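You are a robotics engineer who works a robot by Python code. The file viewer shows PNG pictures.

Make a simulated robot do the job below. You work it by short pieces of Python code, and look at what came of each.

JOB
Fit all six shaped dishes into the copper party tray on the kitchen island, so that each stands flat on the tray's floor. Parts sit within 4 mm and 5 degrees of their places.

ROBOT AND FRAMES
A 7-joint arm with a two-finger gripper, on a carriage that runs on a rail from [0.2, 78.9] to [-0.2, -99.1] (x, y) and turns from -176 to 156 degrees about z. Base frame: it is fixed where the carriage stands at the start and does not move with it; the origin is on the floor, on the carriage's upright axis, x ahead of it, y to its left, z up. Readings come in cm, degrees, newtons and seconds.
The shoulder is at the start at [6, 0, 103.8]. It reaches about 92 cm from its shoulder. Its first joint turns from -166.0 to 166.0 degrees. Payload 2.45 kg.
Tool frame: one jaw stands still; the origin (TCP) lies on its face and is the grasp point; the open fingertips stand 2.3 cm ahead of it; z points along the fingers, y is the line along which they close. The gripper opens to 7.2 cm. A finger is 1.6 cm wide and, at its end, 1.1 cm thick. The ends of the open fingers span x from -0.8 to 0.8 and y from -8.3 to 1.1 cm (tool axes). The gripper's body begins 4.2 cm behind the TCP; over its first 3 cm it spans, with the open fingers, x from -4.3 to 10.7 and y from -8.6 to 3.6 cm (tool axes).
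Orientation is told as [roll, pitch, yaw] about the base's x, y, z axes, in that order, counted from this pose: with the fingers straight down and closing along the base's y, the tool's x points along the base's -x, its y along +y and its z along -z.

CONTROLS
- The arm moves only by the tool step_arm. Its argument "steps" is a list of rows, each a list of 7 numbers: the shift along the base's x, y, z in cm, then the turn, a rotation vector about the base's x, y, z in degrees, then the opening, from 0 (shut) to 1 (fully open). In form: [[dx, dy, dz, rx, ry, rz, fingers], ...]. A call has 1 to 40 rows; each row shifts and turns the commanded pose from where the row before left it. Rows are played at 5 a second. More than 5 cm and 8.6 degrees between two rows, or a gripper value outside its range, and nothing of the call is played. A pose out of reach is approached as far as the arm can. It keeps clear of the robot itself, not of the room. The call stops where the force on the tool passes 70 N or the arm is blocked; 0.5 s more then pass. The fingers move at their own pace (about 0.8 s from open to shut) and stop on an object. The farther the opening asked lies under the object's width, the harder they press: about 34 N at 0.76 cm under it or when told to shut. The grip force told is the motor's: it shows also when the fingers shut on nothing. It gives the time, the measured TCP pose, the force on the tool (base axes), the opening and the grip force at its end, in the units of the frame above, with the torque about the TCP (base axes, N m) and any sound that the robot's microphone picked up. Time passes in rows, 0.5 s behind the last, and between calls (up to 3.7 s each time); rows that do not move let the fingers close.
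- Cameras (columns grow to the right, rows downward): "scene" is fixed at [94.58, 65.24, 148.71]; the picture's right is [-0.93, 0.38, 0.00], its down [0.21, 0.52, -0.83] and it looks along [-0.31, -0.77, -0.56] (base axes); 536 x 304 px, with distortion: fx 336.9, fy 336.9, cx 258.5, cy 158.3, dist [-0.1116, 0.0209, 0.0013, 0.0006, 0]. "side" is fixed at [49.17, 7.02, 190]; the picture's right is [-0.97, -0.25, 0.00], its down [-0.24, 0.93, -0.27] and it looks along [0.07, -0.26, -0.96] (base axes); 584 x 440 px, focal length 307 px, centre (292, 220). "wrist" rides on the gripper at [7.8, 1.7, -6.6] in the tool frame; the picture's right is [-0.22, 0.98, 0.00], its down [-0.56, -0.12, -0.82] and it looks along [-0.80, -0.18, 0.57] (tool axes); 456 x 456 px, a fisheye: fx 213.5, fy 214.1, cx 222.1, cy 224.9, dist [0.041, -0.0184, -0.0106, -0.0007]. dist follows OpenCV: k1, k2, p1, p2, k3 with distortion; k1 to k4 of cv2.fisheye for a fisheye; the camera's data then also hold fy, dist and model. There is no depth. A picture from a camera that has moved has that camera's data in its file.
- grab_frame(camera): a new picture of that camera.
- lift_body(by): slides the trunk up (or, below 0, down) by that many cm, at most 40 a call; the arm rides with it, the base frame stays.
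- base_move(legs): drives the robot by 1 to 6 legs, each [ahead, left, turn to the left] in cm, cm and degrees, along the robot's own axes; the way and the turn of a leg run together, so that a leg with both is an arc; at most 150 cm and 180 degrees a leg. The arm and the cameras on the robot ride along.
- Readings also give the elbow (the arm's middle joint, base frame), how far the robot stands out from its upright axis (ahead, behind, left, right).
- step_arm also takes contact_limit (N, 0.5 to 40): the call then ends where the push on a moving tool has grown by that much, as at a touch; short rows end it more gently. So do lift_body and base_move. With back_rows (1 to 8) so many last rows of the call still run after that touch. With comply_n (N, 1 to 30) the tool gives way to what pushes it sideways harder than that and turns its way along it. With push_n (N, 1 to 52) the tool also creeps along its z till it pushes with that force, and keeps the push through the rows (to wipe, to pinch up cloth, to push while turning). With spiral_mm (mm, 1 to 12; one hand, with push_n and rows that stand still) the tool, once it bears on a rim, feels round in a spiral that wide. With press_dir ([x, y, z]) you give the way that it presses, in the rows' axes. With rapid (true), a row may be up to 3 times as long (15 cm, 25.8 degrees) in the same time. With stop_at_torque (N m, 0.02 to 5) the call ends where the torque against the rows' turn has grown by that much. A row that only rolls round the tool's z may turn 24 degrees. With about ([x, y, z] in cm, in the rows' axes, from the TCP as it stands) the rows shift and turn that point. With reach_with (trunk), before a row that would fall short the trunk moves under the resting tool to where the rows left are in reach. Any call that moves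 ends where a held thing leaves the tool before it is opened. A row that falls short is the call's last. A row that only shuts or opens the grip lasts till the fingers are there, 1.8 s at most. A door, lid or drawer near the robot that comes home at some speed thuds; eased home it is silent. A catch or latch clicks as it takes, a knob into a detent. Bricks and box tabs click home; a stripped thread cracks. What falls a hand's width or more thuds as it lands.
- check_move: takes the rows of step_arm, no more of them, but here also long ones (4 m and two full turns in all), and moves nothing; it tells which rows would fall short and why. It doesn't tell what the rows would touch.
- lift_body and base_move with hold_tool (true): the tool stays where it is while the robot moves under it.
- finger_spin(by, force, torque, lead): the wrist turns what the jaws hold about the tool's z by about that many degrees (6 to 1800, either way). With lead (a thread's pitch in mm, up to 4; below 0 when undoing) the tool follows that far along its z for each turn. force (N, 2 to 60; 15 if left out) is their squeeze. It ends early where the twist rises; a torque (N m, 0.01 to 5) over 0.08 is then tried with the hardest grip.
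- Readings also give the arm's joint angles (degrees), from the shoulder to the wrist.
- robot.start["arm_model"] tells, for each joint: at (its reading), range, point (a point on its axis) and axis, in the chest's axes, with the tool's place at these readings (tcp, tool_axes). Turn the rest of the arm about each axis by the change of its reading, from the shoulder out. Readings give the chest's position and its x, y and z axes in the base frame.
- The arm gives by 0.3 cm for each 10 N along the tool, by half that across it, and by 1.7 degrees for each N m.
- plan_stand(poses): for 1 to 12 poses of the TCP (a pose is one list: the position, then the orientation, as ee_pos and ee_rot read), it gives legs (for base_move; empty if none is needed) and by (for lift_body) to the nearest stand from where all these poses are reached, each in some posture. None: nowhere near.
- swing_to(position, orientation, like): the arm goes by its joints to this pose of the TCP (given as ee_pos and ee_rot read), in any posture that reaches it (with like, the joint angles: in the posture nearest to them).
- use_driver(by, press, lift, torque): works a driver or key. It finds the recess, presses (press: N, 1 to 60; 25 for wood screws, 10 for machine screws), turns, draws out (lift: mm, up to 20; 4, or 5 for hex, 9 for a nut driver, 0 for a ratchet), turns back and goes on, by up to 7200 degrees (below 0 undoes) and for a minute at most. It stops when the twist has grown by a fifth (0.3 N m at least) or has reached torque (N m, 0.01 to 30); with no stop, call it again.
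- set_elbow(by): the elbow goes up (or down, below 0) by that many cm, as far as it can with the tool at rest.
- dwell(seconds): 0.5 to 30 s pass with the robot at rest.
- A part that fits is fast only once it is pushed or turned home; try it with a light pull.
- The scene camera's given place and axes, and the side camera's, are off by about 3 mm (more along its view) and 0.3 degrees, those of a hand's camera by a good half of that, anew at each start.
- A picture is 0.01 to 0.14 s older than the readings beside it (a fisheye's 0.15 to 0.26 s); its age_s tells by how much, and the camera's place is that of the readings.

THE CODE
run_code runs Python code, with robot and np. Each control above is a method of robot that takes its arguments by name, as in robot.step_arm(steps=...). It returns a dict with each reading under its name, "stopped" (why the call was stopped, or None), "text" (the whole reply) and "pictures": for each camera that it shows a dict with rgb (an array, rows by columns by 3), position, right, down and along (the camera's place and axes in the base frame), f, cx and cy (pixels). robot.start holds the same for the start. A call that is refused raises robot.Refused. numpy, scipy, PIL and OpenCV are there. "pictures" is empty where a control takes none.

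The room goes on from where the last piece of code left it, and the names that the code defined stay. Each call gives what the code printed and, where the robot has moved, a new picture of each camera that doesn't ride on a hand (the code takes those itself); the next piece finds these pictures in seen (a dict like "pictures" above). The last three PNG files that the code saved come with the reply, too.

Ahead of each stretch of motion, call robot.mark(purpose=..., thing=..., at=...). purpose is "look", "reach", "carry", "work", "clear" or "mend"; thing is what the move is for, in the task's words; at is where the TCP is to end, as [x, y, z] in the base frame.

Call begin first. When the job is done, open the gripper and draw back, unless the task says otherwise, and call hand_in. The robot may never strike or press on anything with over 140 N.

Request:
begin()

```text
The code runs in /workdir/runs/start0.
time: 0.0
ee_pos: [24.13, -36.94, 113.32]
ee_rot: [0.0, 0.0, 0.0]
ft_force: [0.6, 0.1, 0.0]
torque: [0.01, 0.01, 0.01]
opening: 7.21
grip_force: 0.0
joint angles: [30.2, 12.1, -39.3, 108.2, -12.0, 73.8, -93.5]
elbow: [14.75, -7.86, 143.03]
trunk travel left (down, up): [-52.1, 6.9]
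robot x, y, heading: [0.09, 0.22, 0.3]
stands out: [29.9, 22.8, 100.0, 120.1]
chest position: [-0.05, 0.01, 103.85]
chest axes: [[1.0, 0.0, 0.0], [0.0, 1.0, 0.0], [0.0, 0.0, 1.0]]
at 0 s; pictures: scene, side
```

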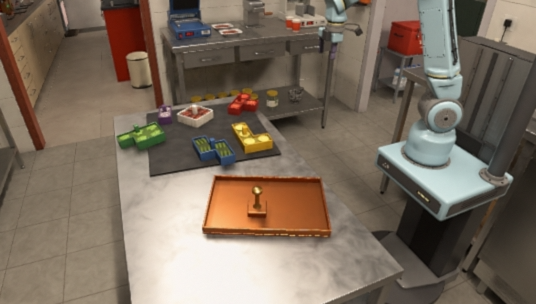

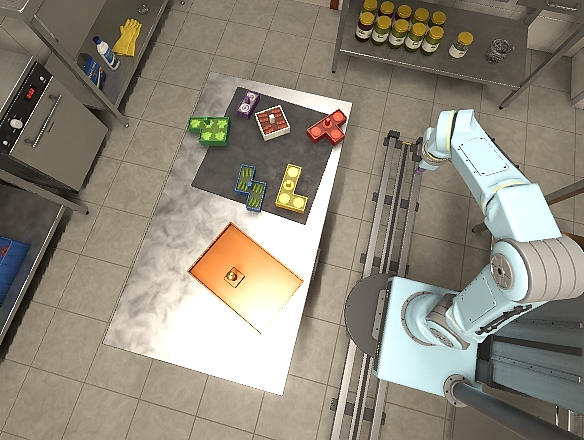

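```python
import cv2, json
from PIL import Image
s=robot.start
print({k:v for k,v in s.items() if k not in('pictures','text')})
P=s['pictures']
for k,v in P.items():
    print(k,{a:(b if a!='rgb' else b.shape) for a,b in v.items()})
def crop(im,x0,y0,x1,y1,sc,name):
    c=im[y0:y1,x0:x1]
    c=cv2.resize(c,None,fx=sc,fy=sc,interpolation=cv2.INTER_CUBIC)
    Image.fromarray(c).save(name)
crop(P['side']['rgb'],175,75,365,225,6,'a.png')
crop(P['scene']['rgb'],105,80,345,250,5,'b.png')
crop(P['side']['rgb'],175,210,325,345,7,'c.png')
```

```text
{'stopped': None, 'time': 0.0, 'ee_pos': [24.13, -36.94, 113.32], 'ee_rot': [0.0, 0.0, 0.0], 'ft_force': [0.6, 0.1, 0.0], 'torque': [0.01, 0.01, 0.01], 'opening': 7.21, 'grip_force': 0.0, 'joint angles': [30.2, 12.1, -39.3, 108.2, -12.0, 73.8, -93.5], 'elbow': [14.75, -7.86, 143.03], 'trunk travel left (down, up)': [-52.1, 6.9], 'robot x, y, heading': [0.09, 0.22, 0.3], 'stands out': [29.9, 22.8, 100.0, 120.1], 'chest position': [-0.05, 0.01, 103.85], 'chest axes': [[1.0, 0.0, 0.0], [0.0, 1.0, 0.0], [0.0, 0.0, 1.0]], 'arm_model': {'at': [30.22, 12.06, -39.32, 108.15, -12.03, 73.84, -93.46], 'range': [[-164.0, 164.0], [-84.0, 118.0], [-147.0, 147.0], [2.0, 147.0], [-164.0, 164.0], [-164.0, 164.0], [-172.0, 172.0]], 'point': [[6.0, 0.0, -16.84], [6.0, 0.0, 0.0], [8.2, -1.28, 11.91], [14.61, -7.82, 39.07], [18.38, -18.12, 37.69], [24.15, -36.84, 27.59], [24.16, -36.84, 20.59]], 'axis': [[0.0, 0.0, -1.0], [0.5032, 0.8641, 0.0], [0.1805, -0.1051, 0.9779], [0.9248, 0.3566, -0.1324], [0.2619, -0.8494, -0.4582], [0.8645, -0.0526, -0.4999], [0.0003, -0.0006, -1.0]], 'slides': [False, False, False, False, False, False, False], 'tcp': [24.16, -36.85, 9.43], 'tool_axes': [[-1.0, -0.0001, -0.0003], [-0.0001, 1.0, -0.0006], [0.0003, -0.0006, -1.0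]]}}
scene {'position': array([ 94.58,  65.24, 148.71]), 'right': array([-0.9255,  0.3787,  0.    ]), 'down': array([ 0.2128,  0.5202, -0.8271]), 'along': array([-0.3132, -0.7655, -0.5621]), 'f': 336.9, 'cx': 258.5, 'cy': 158.3, 'fy': 336.9, 'dist': array([-0.1116,  0.0209,  0.0013,  0.0006,  0.    ]), 'model': 'radial', 'age_s': 0.042, 'rgb': (304, 536, 3)}
wrist {'position': array([ 16.37, -35.15, 119.85]), 'right': array([ 2.190e-01,  9.758e-01, -7.000e-04]), 'down': array([ 0.5587, -0.1248,  0.8199]), 'along': array([ 0.7998, -0.18  , -0.5726]), 'f': 213.5, 'cx': 222.1, 'cy': 224.9, 'fy': 214.1, 'dist': array([ 0.041 , -0.0184, -0.0106, -0.0007]), 'model': 'fisheye', 'age_s': 0.185, 'rgb': (456, 456, 3)}
side {'position': array([ 49.17,   7.02, 190.  ]), 'right': array([-0.9682, -0.25  ,  0.    ]), 'down': array([-0.2411,  0.9335, -0.2655]), 'along': array([ 0.0664, -0.257 , -0.9641]), 'f': 307.1, 'cx': 292.0, 'cy': 220.0, 'age_s': 0.041, 'rgb': (440, 584, 3)}
at 0 s; pictures: a.png, b.png, c.png
```

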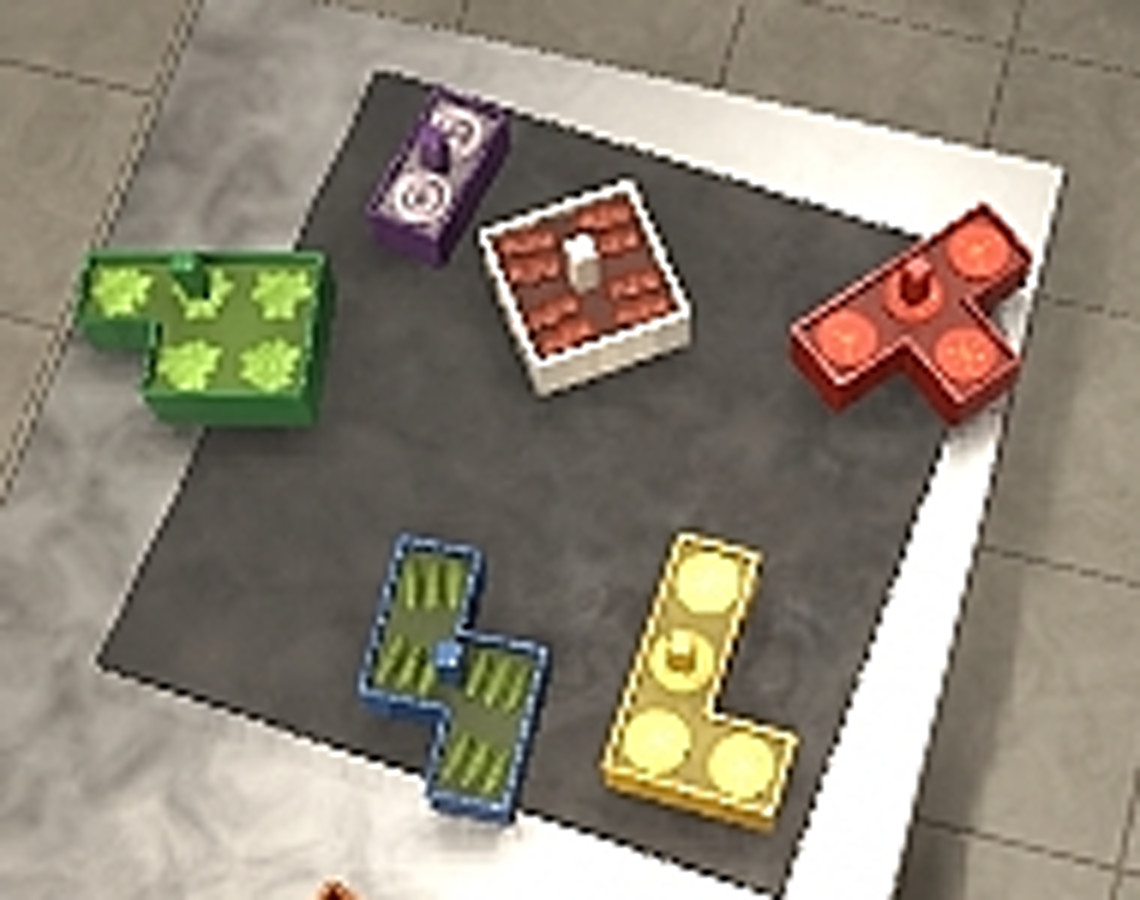

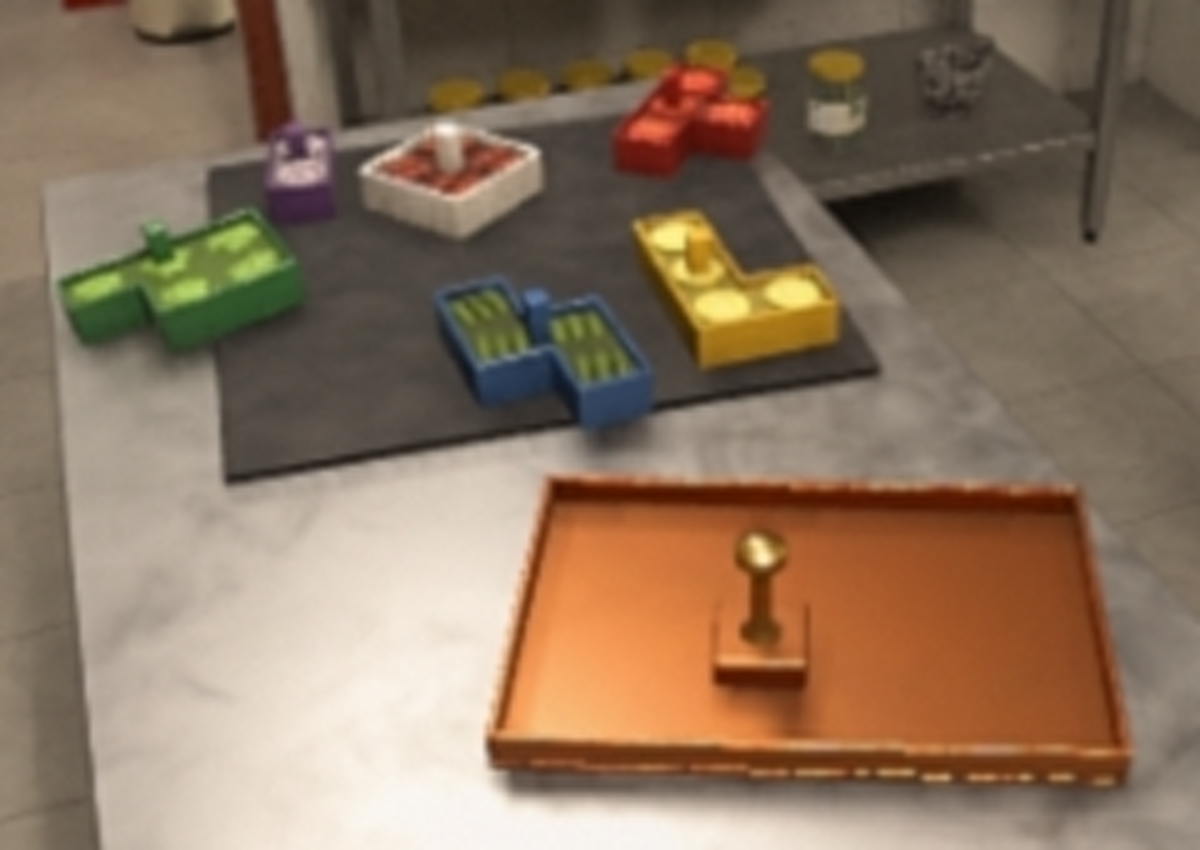

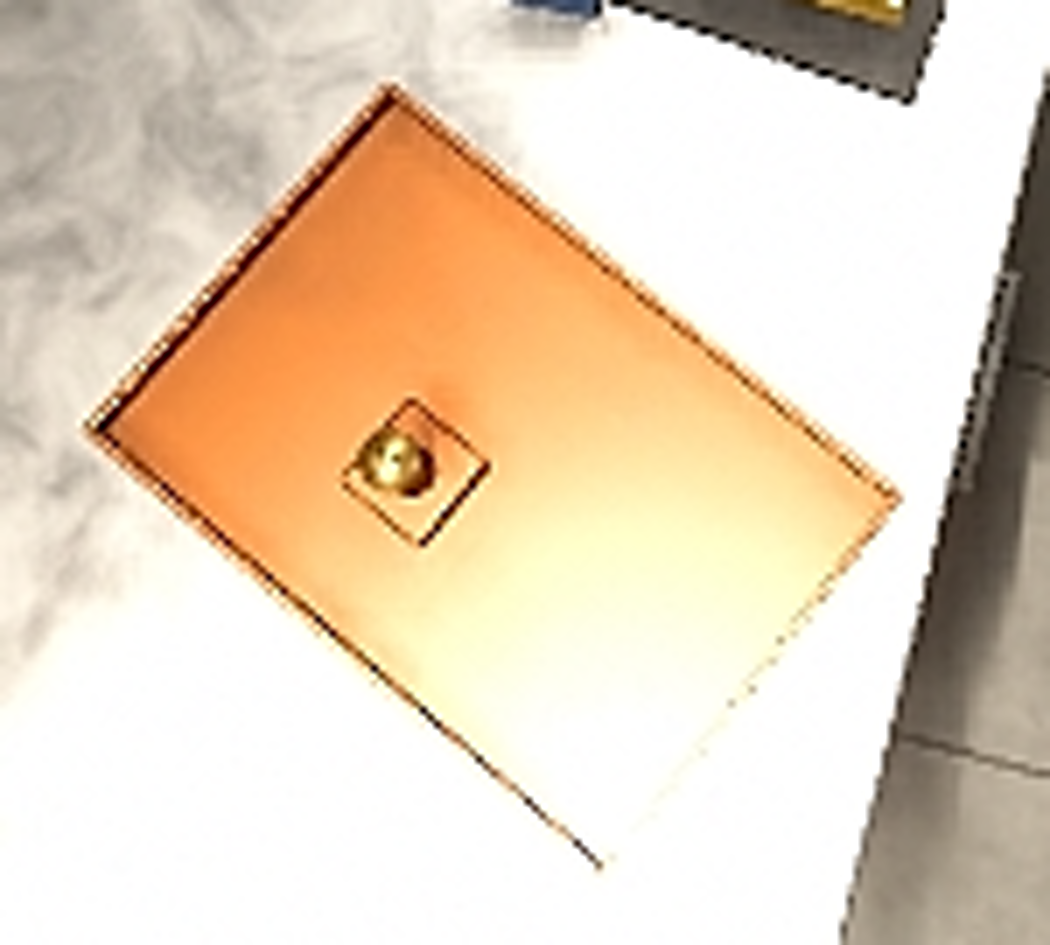

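```python
def camR(c):
    R=np.array([c['right'],c['down'],c['along']],float)
    u,_,vt=np.linalg.svd(R); return u@vt
def proj(c,X):
    X=np.atleast_2d(np.array(X,float)); Y=(X-c['position'])@camR(c).T
    fx=c['f']; fy=c.get('fy',fx); m=c.get('model')
    if m=='fisheye':
        r=np.hypot(Y[:,0],Y[:,1]); th=np.arctan2(r,Y[:,2]); k=c['dist']
        td=th*(1+k[0]*th**2+k[1]*th**4+k[2]*th**6+k[3]*th**8)
        x=Y[:,0]/np.maximum(r,1e-9)*td; y=Y[:,1]/np.maximum(r,1e-9)*td
    else:
        x=Y[:,0]/Y[:,2]; y=Y[:,1]/Y[:,2]
        if m=='radial':
            k1,k2,p1,p2,k3=c['dist']; r2=x*x+y*y; d=1+k1*r2+k2*r2**2+k3*r2**3
            x,y=x*d+2*p1*x*y+p2*(r2+2*x*x), y*d+p1*(r2+2*y*y)+2*p2*x*y
    return np.stack([fx*x+c['cx'],fy*y+c['cy']],1)
def ray(c,uv):
    uv=np.atleast_2d(np.array(uv,float)); fx=c['f']; fy=c.get('fy',fx); m=c.get('model')
    x=(uv[:,0]-c['cx'])/fx; y=(uv[:,1]-c['cy'])/fy
    if m=='fisheye':
        td=np.hypot(x,y); th=td.copy(); k=c['dist']
        for _ in range(30): th=td/(1+k[0]*th**2+k[1]*th**4+k[2]*th**6+k[3]*th**8)
        d=np.stack([x/np.maximum(td,1e-9)*np.sin(th),y/np.maximum(td,1e-9)*np.sin(th),np.cos(th)],1)
    else:
        if m=='radial':
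            K=np.array([[fx,0,c['cx']],[0,fy,c['cy']],[0,0,1]])
            p=cv2.undistortPointsIter(uv.reshape(-1,1,2),K,np.array(c['dist']),None,None,(3,50,1e-9)).reshape(-1,2); x,y=p.T
        d=np.stack([x,y,np.ones_like(x)],1)
    d=d@camR(c); return d/np.linalg.norm(d,axis=1,keepdims=True)
def onz(c,uv,z):
    d=ray(c,uv); t=(z-c['position'][2])/d[:,2]; return c['position']+d*t[:,None]
def tri(obs):
    A=np.zeros((3,3));b=np.zeros(3)
    for c,uv in obs:
        d=ray(c,uv)[0]; M=np.eye(3)-np.outer(d,d); A+=M; b+=M@c['position']
    X=np.linalg.solve(A,b)
    return X,[np.round(proj(c,X)[0]-uv,1) for c,uv in obs]
np.set_printoptions(precision=2,suppress=True,linewidth=160)
A_=lambda u,v:np.array([175+(u+.5)/6-.5,75+(v+.5)/6-.5])
B_=lambda u,v:np.array([105+(u+.5)/5-.5,80+(v+.5)/5-.5])
C_=lambda u,v:np.array([175+(u+.5)/7-.5,210+(v+.5)/7-.5])
sd,sc=P['side'],P['scene']
pts={'mat1':(A_(100,662),B_(226,478)),'mat2':(C_(912,102),B_(880,370)),'mat3':(A_(375,72),B_(208,168)),
'tray1':(C_(390,84),B_(549,478)),'tray2':(C_(903,496),B_(1082,487)),'tray3':(C_(602,870),B_(1132,750)),'tray4':(C_(84,427),B_(487,738)),
'ball':(C_(394,462),B_(761,551)),'blk1':(C_(343,484),B_(716,660)),'blk2':(C_(421,546),B_(806,660)),
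'yk':(A_(680,648),B_(698,234)),'bk':(A_(447,655),B_(536,296)),'wk':(A_(579,246),B_(447,128)),'gk':(A_(184,262),B_(154,229)),'rk':(A_(917,271),B_(677,75)),'pk':(A_(431,135),B_(294,128)),
'y1':(A_(605,768),B_(697,327)),'y2':(A_(778,815),B_(839,303)),'y3':(A_(680,535),B_(634,219)),'w1':(A_(535,367),B_(459,203)),'b1':(A_(431,797),B_(583,391)),'b2':(A_(362,688),B_(477,367)),
'table1':(A_(1063,170),B_(725,70))}
for k,(a,b) in pts.items():
    print(k,*tri([(sd,a),(sc,b)]))
Image.fromarray(cv2.resize(P['wrist']['rgb'],None,fx=2,fy=2,interpolation=cv2.INTER_CUBIC)).save('a.png')
```

```text
mat1 [ 94.72 -24.19  86.23] [array([0.4, 0.3]), array([-0.5, -0.2])]
mat2 [ 51.53 -20.39  85.73] [array([0.2, 0.2]), array([-0.3, -0.1])]
mat3 [ 90.79 -67.96  86.79] [array([0.5, 0.4]), array([-0.5, -0.2])]
tray1 [ 76.48 -14.25  87.99] [array([0.3, 0.3]), array([-0.5, -0.2])]
tray2 [47.36 -1.25 88.04] [array([0.1, 0.1]), array([-0.2, -0. ])]
tray3 [56.29 18.15 88.1 ] [array([0.4, 0.6]), array([-0.9, -0.2])]
tray4 [85.35  5.32 88.07] [array([0.3, 0.3]), array([-0.6, -0.2])]
ball [69.71  3.36 93.64] [array([-0. , -0.1]), array([0.1, 0. ])]
blk1 [72.81  4.73 88.36] [array([-0., -0.]), array([0., 0.])]
blk2 [68.48  6.51 88.35] [array([-0.1, -0.1]), array([0.1, 0. ])]
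yk [ 60.47 -31.38  92.52] [array([0.2, 0.2]), array([-0.2, -0.1])]
bk [ 73.12 -27.66  92.49] [array([0.2, 0.2]), array([-0.3, -0.1])]
wk [ 72.82 -54.91  92.68] [array([0.5, 0.5]), array([-0.6, -0.2])]
gk [ 95.9  -48.31  91.99] [array([0.5, 0.4]), array([-0.6, -0.3])]
rk [ 52.61 -58.54  92.28] [array([0.6, 0.7]), array([-0.8, -0.3])]
pk [ 83.89 -60.42  92.36] [array([0.4, 0.4]), array([-0.4, -0.2])]
y1 [ 63.15 -24.32  89.63] [array([0., 0.]), array([-0.1, -0. ])]
y2 [ 52.88 -24.2   89.2 ] [array([0., 0.]), array([-0.1, -0. ])]
y3 [ 62.58 -39.25  90.21] [array([0.1, 0.1]), array([-0.1, -0. ])]
w1 [ 73.85 -47.98  89.67] [array([0.6, 0.5]), array([-0.7, -0.3])]
b1 [ 72.33 -20.19  89.46] [array([0.1, 0.1]), array([-0.1, -0. ])]
b2 [ 77.98 -25.46  89.53] [array([0.4, 0.4]), array([-0.6, -0.2])]
table1 [ 44.51 -71.26  86.7 ] [array([2.2, 2.6]), array([-2.7, -1. ])]
at 0 s; pictures: a.png
```

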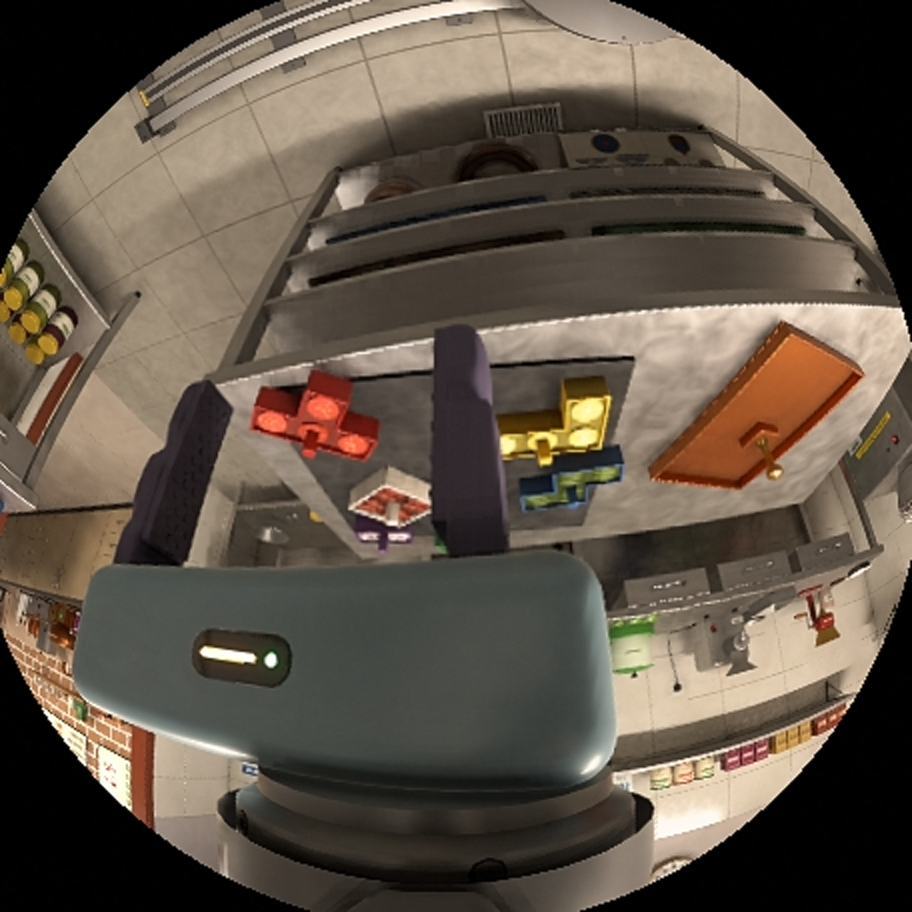

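```python
def avg(cam,n=8):
    fr=[robot.grab_frame(camera=cam)['pictures'][cam] for _ in range(n)]
    c=dict(fr[-1]); c['rgb']=np.mean([f['rgb'].astype(np.float32) for f in fr],0); return c
sd=avg('side');sc=avg('scene');w0=avg('wrist')
def rect(c,z,x0,x1,y0,y1,ppc=20):
    # top view: right=+x, up=+y
    xs=np.arange(x0,x1,1/ppc)+.5/ppc; ys=np.arange(y1,y0,-1/ppc)-.5/ppc
    X,Y=np.meshgrid(xs,ys); uv=proj(c,np.stack([X.ravel(),Y.ravel(),np.full(X.size,z)],1)).astype(np.float32)
    im=cv2.remap(c['rgb'].astype(np.float32),uv[:,0].reshape(X.shape),uv[:,1].reshape(X.shape),cv2.INTER_CUBIC)
    return np.clip(im,0,255).astype(np.uint8)
def grid(im,x0,x1,y0,y1,ppc,st=5):
    im=im.copy()
    for x in np.arange(np.ceil(x0/st)*st,x1,st):
        u=int((x-x0)*ppc); cv2.line(im,(u,0),(u,12),(0,255,255),1); cv2.putText(im,'%g'%x,(u+2,24),0,.45,(0,255,255),1)
    for y in np.arange(np.ceil(y0/st)*st,y1,st):
        v=int((y1-y)*ppc); cv2.line(im,(0,v),(12,v),(0,255,255),1); cv2.putText(im,'%g'%y,(14,v+4),0,.45,(0,255,255),1)
    return im
Image.fromarray(grid(rect(sd,89.5,40,110,-72,-15,18),40,110,-72,-15,18)).save('a.png')
Image.fromarray(grid(rect(sc,89.5,40,110,-72,-15,18),40,110,-72,-15,18)).save('b.png')
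Image.fromarray(grid(rect(w0,89.5,40,110,-72,-15,18),40,110,-72,-15,18)).save('c.png')
print(robot.grab_frame(camera='side')['time'] if 'time' in robot.grab_frame(camera='side') else '')
```

```text
at 0 s; pictures: a.png, b.png, c.png
```

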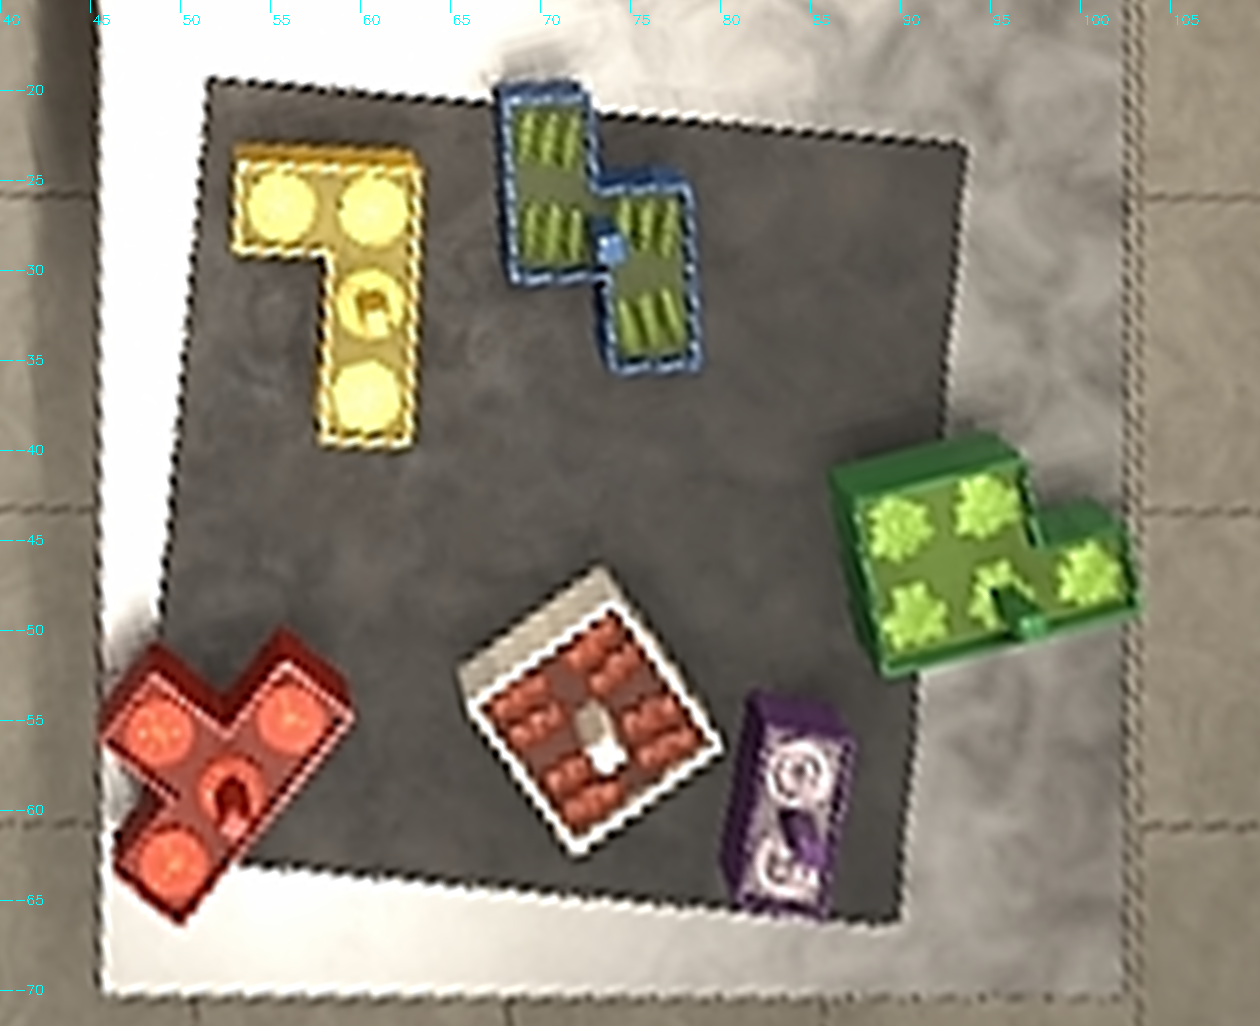

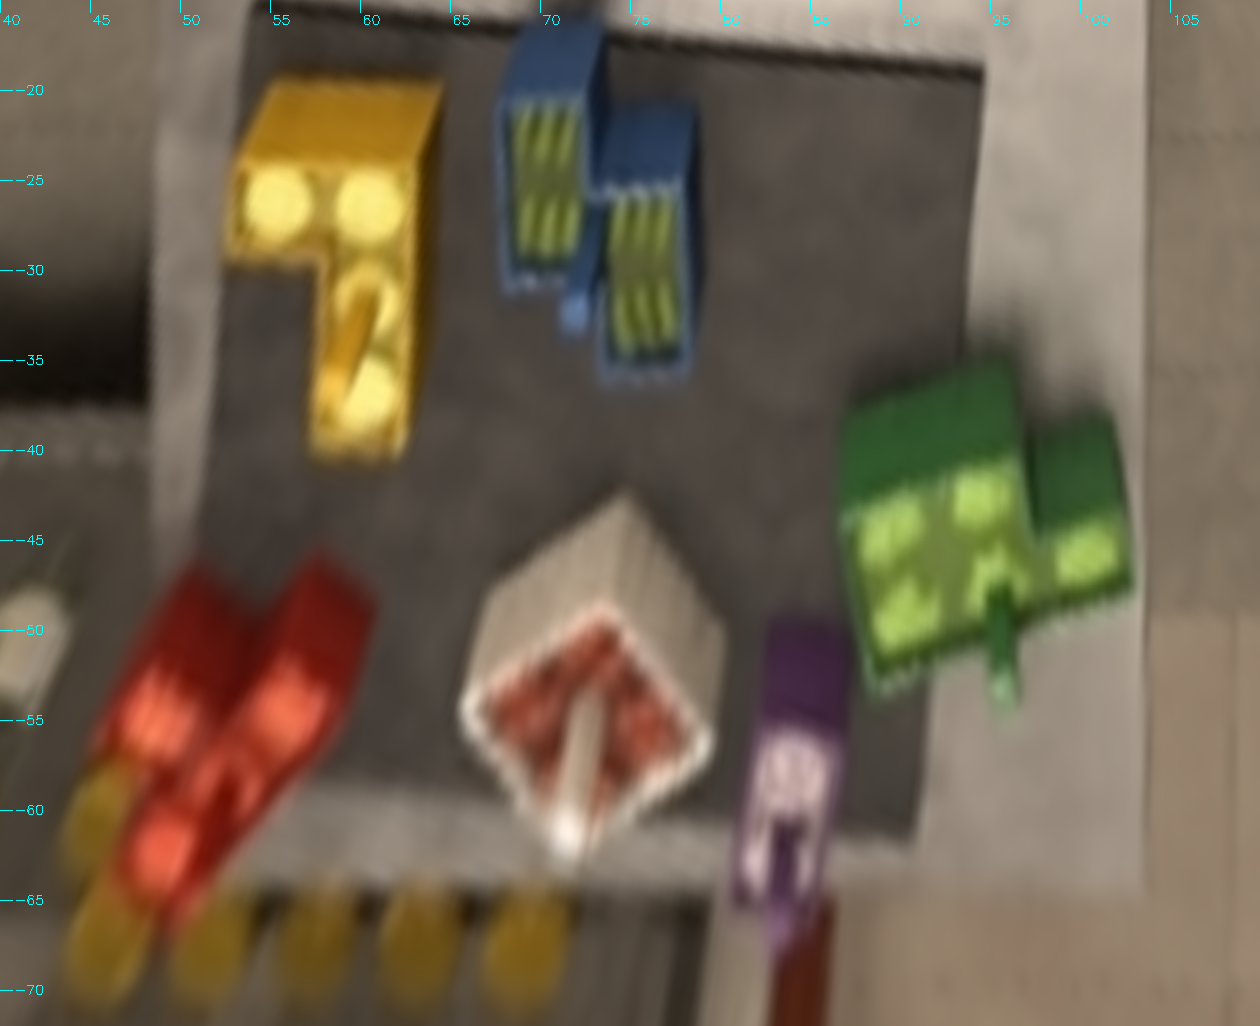

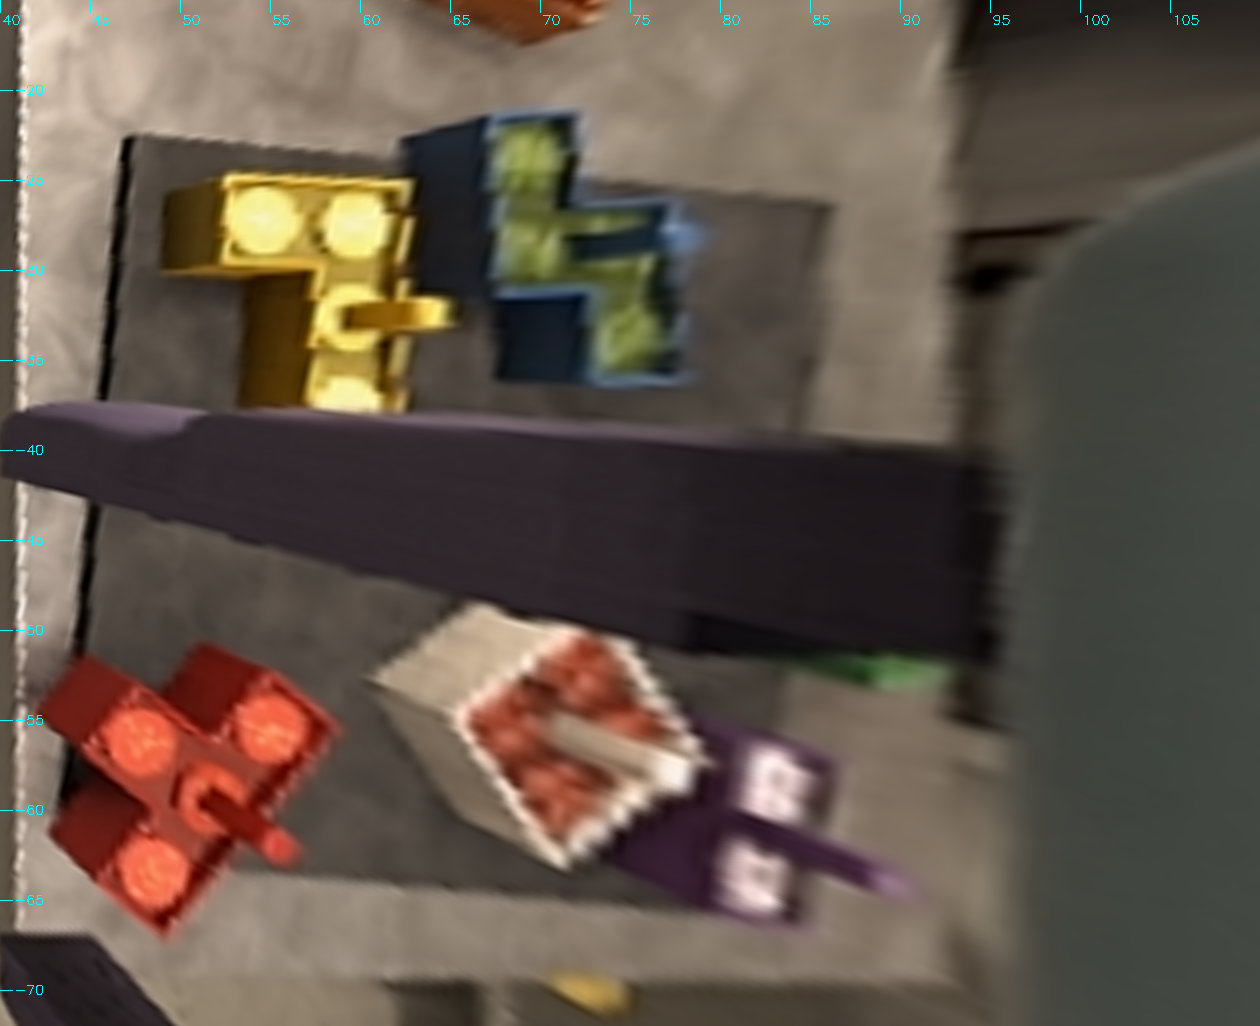

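```python
shapes={'yellow':[(0,0),(0,-1),(0,1),(-1,1)],'blue':[(-.5,1),(-.5,0),(.5,0),(.5,-1)],'green':[(-1,0),(0,0),(1,0),(-1,1),(0,1)],
'white':[(-.5,-.5),(.5,-.5),(.5,.5),(-.5,.5)],'purple':[(0,.5),(0,-.5)],'red':[(-1,0),(0,0),(1,0),(0,1)]}
def R2(a):
    a=np.radians(a);return np.array([[np.cos(a),-np.sin(a)],[np.sin(a),np.cos(a)]])
free={(i,j) for i in range(6) for j in range(4)}-{(3,2)}
pl={}
for n,cs in shapes.items():
    L={}
    for r in (0,90,180,270):
        q=np.round(np.array(cs)@R2(r).T,2)
        for f in free:
            k=np.array(f)-q[0]; cells=frozenset((int(round(a)),int(round(b))) for a,b in q+k)
            if cells<=free and cells not in L: L[cells]=(r,tuple(k))
    pl[n]=L
sols=[]
def rec(rem,names,cur):
    if not names: sols.append(dict(cur));return
    f=min(rem)
    for n in names:
        for cells,v in pl[n].items():
            if f in cells and cells<=rem: rec(rem-cells,[m for m in names if m!=n],cur+[(n,(cells,v))])
rec(frozenset(free),list(shapes),[])
for s_ in sols:
    g=[['#']*6 for _ in range(4)]
    for n,(cells,v) in s_.items():
        for i,j in cells:g[j][i]=n[0].upper()
    print('\n'.join(' '.join(r) for r in g[::-1])); print({n:(v[0],tuple(map(float,v[1]))) for n,(c_,v) in s_.items()});print()
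Image.fromarray(grid(rect(sd,88,42,92,-20,24,22),42,92,-20,24,22)).save('a.png')
Image.fromarray(grid(rect(sc,88,42,92,-20,24,22),42,92,-20,24,22)).save('b.png')
Image.fromarray(grid(rect(w0,88,42,92,-20,24,22),42,92,-20,24,22)).save('c.png')
```

```text
Y Y Y R R R
Y B B # R G
B B W W G G
P P W W G G
{'purple': (90, (0.5, 0.0)), 'blue': (90, (1.0, 1.5)), 'yellow': (90, (1.0, 3.0)), 'white': (0, (2.5, 0.5)), 'red': (180, (4.0, 3.0)), 'green': (90, (5.0, 1.0))}
at 0 s; pictures: a.png, b.png, c.png
```

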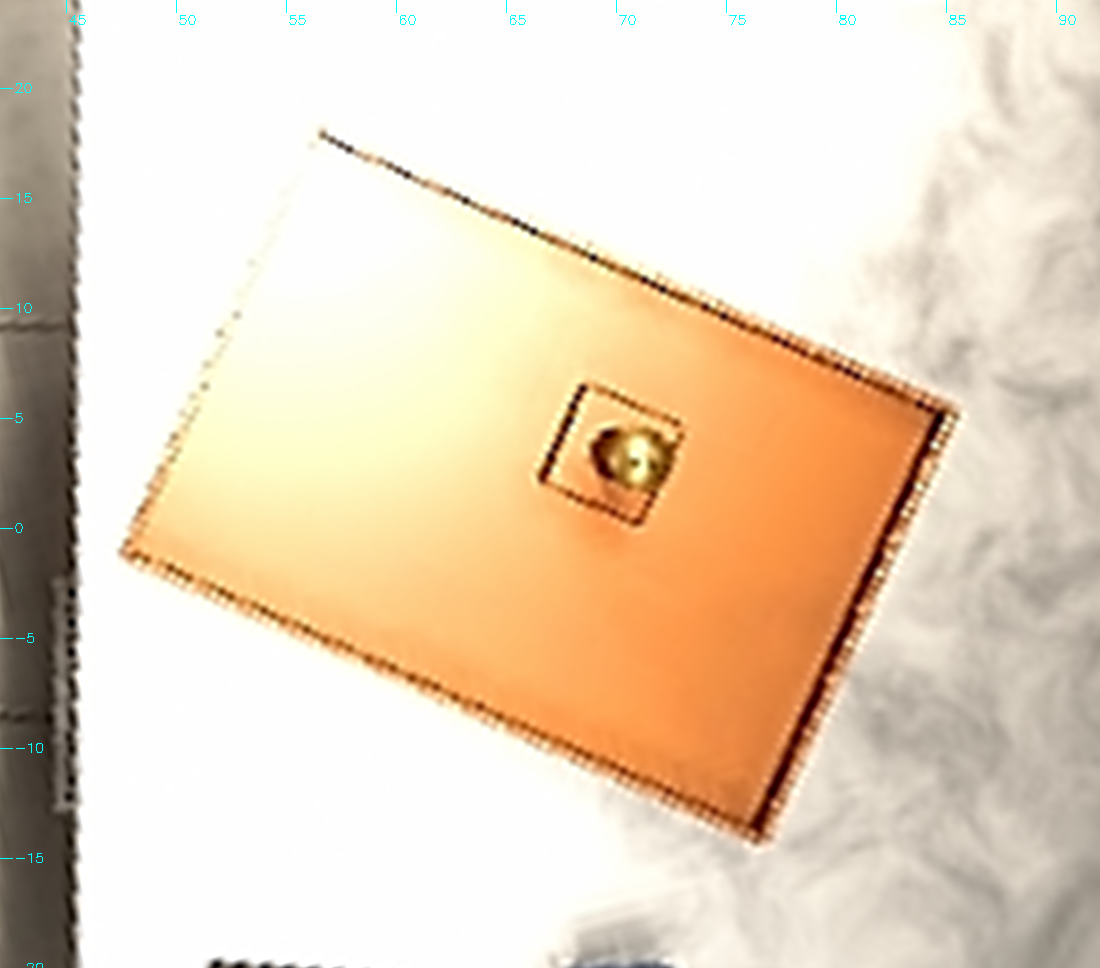

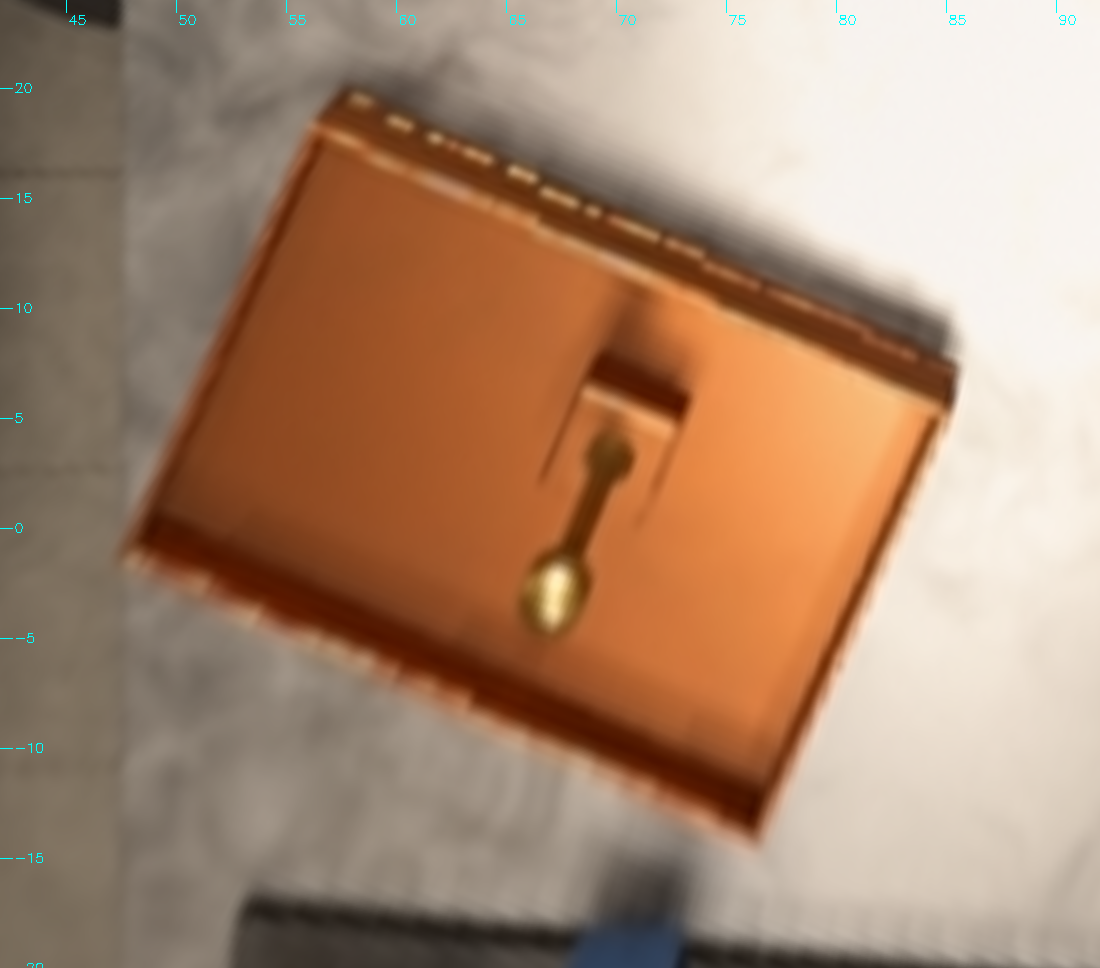

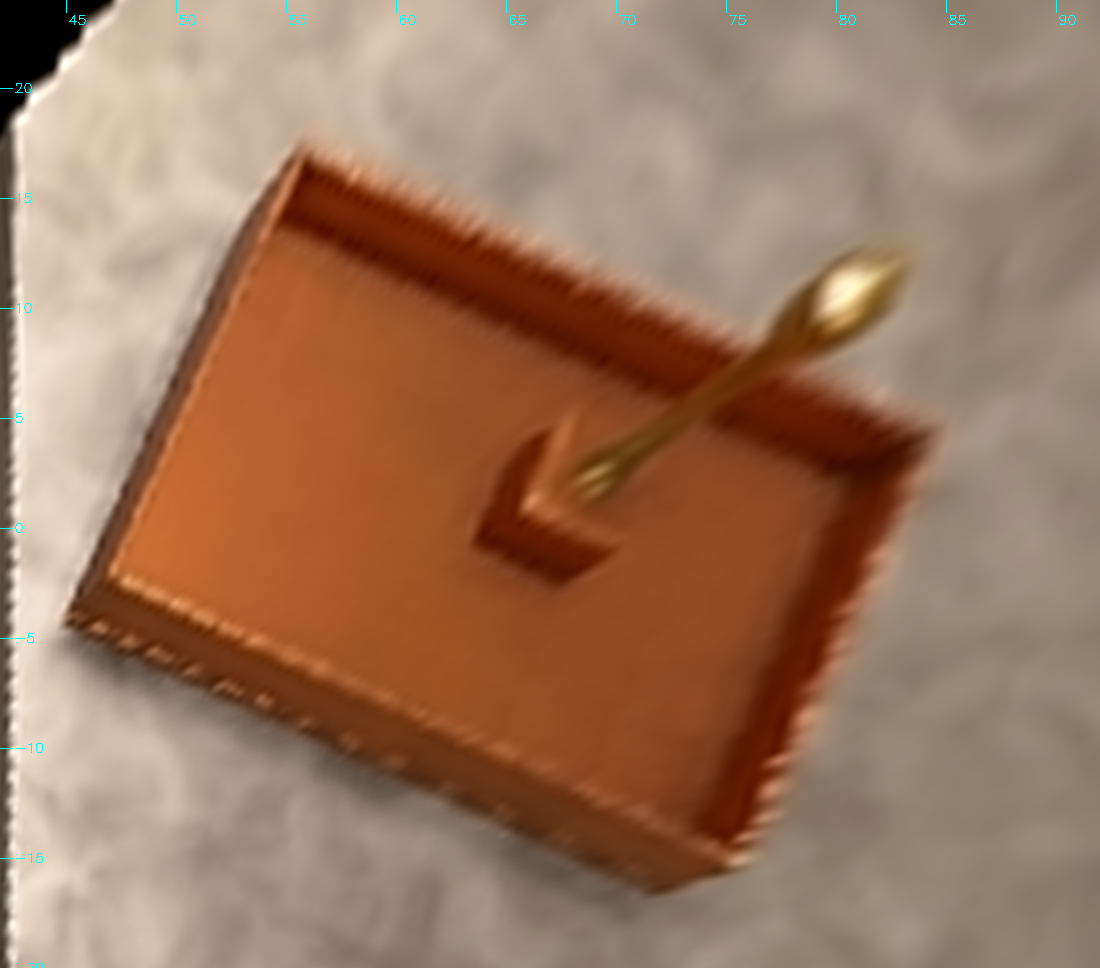

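```python
from scipy.spatial.transform import Rotation as Rot
am=s['arm_model']
def fk(q):
    p=np.array(am['tcp']);R=np.array(am['tool_axes']).T
    pts=[np.array(x) for x in am['point']]
    for i in range(6,-1,-1):
        ax=np.array(am['axis'][i]);ax/=np.linalg.norm(ax)
        Q=Rot.from_rotvec(ax*np.radians(q[i]-am['at'][i])).as_matrix()
        o=np.array(am['point'][i]); p=o+Q@(p-o);R=Q@R
        for j in range(i+1,7): pts[j]=o+Q@(pts[j]-o)
    return p,R,pts
for e in (2,5,10,14,20,30):
    p,R,pts=fk([0,90,0,e,0,0,0]); print(e,p,np.linalg.norm(pts[5]-pts[1]),np.linalg.norm(p-pts[1]))
for nm,pose in {'g':[95.9,-48.3,92.2,0,0,16],'g45':[95.9,-48.3,92.2,0,-45,16],'g70':[95.9,-48.3,92.2,0,-70,16],'g85':[95.9,-48.3,92.2,0,-85,16],'p':[83.9,-60.4,92.2,0,0,-7],'p20':[83.9,-60.4,92.2,0,-20,-7],'w':[72.8,-55,92.2,0,0,35],'gt':[77,-5.5,92.2,0,0,66]}.items():
    try:
        r=robot.plan_stand(poses=[pose]); print(nm,r['text'])
    except Exception as e: print(nm,e)
```

```text
2 [97.25  0.01 -1.77] 73.11508082548951 91.27218527341178
5 [97.29  0.01 -4.43] 73.25793559779419 91.4004227558949
10 [97.05  0.01 -8.84] 73.38580080098548 91.476575890013
14 [ 96.58   0.01 -12.35] 73.38875193357484 91.41360328881035
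20 [ 95.41   0.01 -17.53] 73.22761785619822 91.1128590937339
30 [ 92.29   0.01 -25.8 ] 72.51904492173345 90.06406641938854
g legs: None
by: None
g45 legs: None
by: None
g70 legs: None
by: None
g85 legs: None
by: None
p legs: None
by: None
p20 legs: None
by: None
w legs: [[-0.09, -45.19, 0.0]]
by: 0.0
gt legs: None
by: None
at 0 s; pictures: scene, side
```

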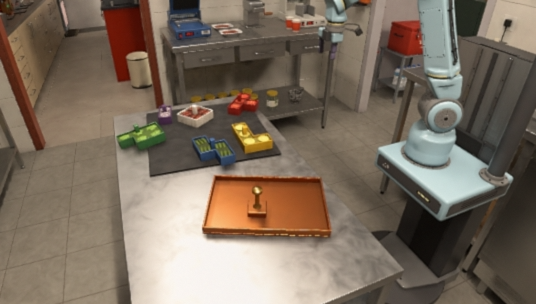

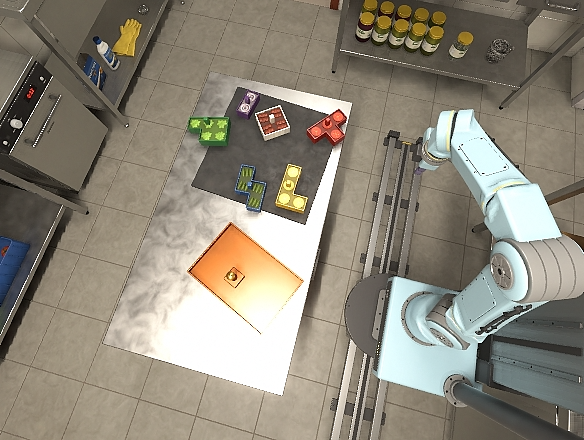

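```python
R0=np.diag([-1.,1,-1])
def Rm(rpy): return Rot.from_euler('xyz',rpy,degrees=True).as_matrix()@R0
def rpy(R): return Rot.from_matrix(R@R0.T).as_euler('xyz',degrees=True)
cur={'p':np.array(s['ee_pos']),'R':Rm(s['ee_rot'])}
def chk(p,R):
    rv=Rot.from_matrix(R@cur['R'].T).as_rotvec(degrees=True)
    return robot.check_move(steps=[[*map(float,np.array(p)-cur['p']),*map(float,rv),1.0]])
for x in (74,76,77,78,79,80):
    print(x,chk([x,0,92.2],Rm([0,0,0]))['text'])
for x in (90,92,93,94,95,96):
    print(x,chk([x,0,92.2],Rm([0,-65,0]))['text'])
```

```text
74 every row is in reach
76 every row is in reach
77 every row is in reach
78 every row is in reach
79 every row is in reach
80 would fall short: row 1 (row 1: the arm is stretched; short by 1.1 cm and 0.0 degrees; no clear posture reaches the last pose from here; it does with the tool turned by [21.0, -21.0, 0.0] degrees about the base axes; with reach_with the robot looks for a place from which the rows are in reach)
90 every row is in reach
92 every row is in reach
93 every row is in reach
94 every row is in reach
95 every row is in reach
96 would fall short: row 1 (row 1: the arm is stretched; short by 0.6 cm and 0.0 degrees; no clear posture reaches the last pose from here; with reach_with the robot looks for a place from which the rows are in reach)
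at 0 s; pictures: scene, side
```

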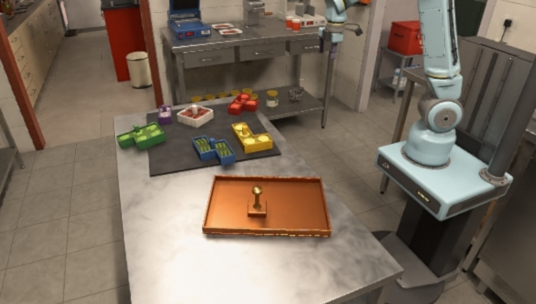

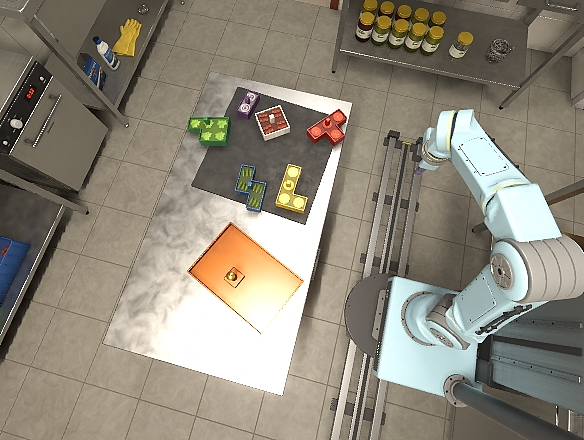

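```python
from scipy.spatial.transform import Slerp
from scipy.optimize import least_squares
last={}
def upd(r):
    last.clear(); last.update(r); cur['p']=np.array(r['ee_pos'],float); cur['R']=Rm(r['ee_rot']); cur['o']=r['opening']
    print('t',r['time'],'p',r['ee_pos'],'rot',r['ee_rot'],'F',r['ft_force'],'T',r['torque'],'open',r['opening'],'grip',r['grip_force'],'stop',r['stopped'],'\n  q',r['joint angles'],'chest',r['chest position'],{k:r[k] for k in r if 'sound' in k})
    return r
cur['g']=1.0
def mkrows(wps,g=None,vmax=4.0,wmax=7.5,blend=4.0,nmin=3,gspan=(0,1),start=None):
    # wps: list of (p,R); smooth corner-blended path with eased speed
    p0,Rs=(cur['p'],cur['R']) if start is None else start
    Ps=[np.array(p0,float)]+[np.array(w[0],float) for w in wps]; Rr=[Rs]+[w[1] for w in wps]
    L=[]
    for i in range(len(wps)):
        ang=np.degrees(Rot.from_matrix(Rr[i+1]@Rr[i].T).magnitude())
        L.append(max(np.linalg.norm(Ps[i+1]-Ps[i]),ang*vmax/wmax,1e-3))
    S=np.r_[0,np.cumsum(L)]; T=S[-1]
    sl=Slerp(S,Rot.from_matrix(np.array(Rr)))
    n=max(nmin,int(np.ceil(T/vmax+min(3,np.sqrt(T/vmax)*1.6))))
    k=np.arange(n)+.5; v=np.minimum(1,np.minimum(k,n-k)/3.0); ss=np.cumsum(v)/v.sum()*T
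    rows=[];pp=Ps[0];RR=Rr[0]; g0=cur['g']; g1=g0 if g is None else g
    for i,x in enumerate(ss):
        x=min(x,T); h=min(blend,x,T-x); xs=np.clip(x+np.linspace(-h,h,21),0,T)
        p=np.array([np.interp(xs,S,[q[j] for q in Ps]).mean() for j in range(3)]); R=sl(xs).mean().as_matrix()
        f=np.clip(((i+1)/n-gspan[0])/(gspan[1]-gspan[0]),0,1)
        rows.append([*map(float,p-pp),*map(float,Rot.from_matrix(R@RR.T).as_rotvec(degrees=True)),float(g1 if f>0 else g0)]); pp=p;RR=R
    return rows
def play(rows,**kw):
    r=robot.step_arm(steps=rows,**kw); cur['g']=rows[-1][6]; return upd(r)
def chkrows(rows): return robot.check_move(steps=rows)['text']
off=np.array([0,6,0])
for nm,p,y in [('rp',[52.6,-58.5,92],-41),('rph',[52.6,-58.5,100],-41),('rt',[76.5,6,92],66),('rth',[76.5,6,102],66),('rth',[76.5,6,97],66),('bp',[73.1,-27.7,92],3),('bph',[73.1,-27.7,100],3)]:
    print(nm,chk(np.array(p)+off,Rm([0,0,y]))['text'])
print(fk([0,60,0,60,0,60,0])[:2], rpy(fk([0,60,0,60,0,60,0])[1]))
crop(np.clip(sc['rgb'],0,255).astype(np.uint8),305,0,385,80,10,'a.png')
crop(np.clip(sd['rgb'],0,255).astype(np.uint8),400,100,490,190,10,'b.png')
```

```text
rp every row is in reach
rph every row is in reach
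rt every row is in reach
rth every row is in reach
rth every row is in reach
bp every row is in reach
bph every row is in reach
(array([ 76.06,   3.94, -13.38]), array([[-0.9 ,  0.4 ,  0.17],
       [ 0.43,  0.87,  0.22],
       [-0.06,  0.27, -0.96]])) [ 15.5   -3.33 -25.7 ]
at 0 s; pictures: scene, side, a.png, b.png
```

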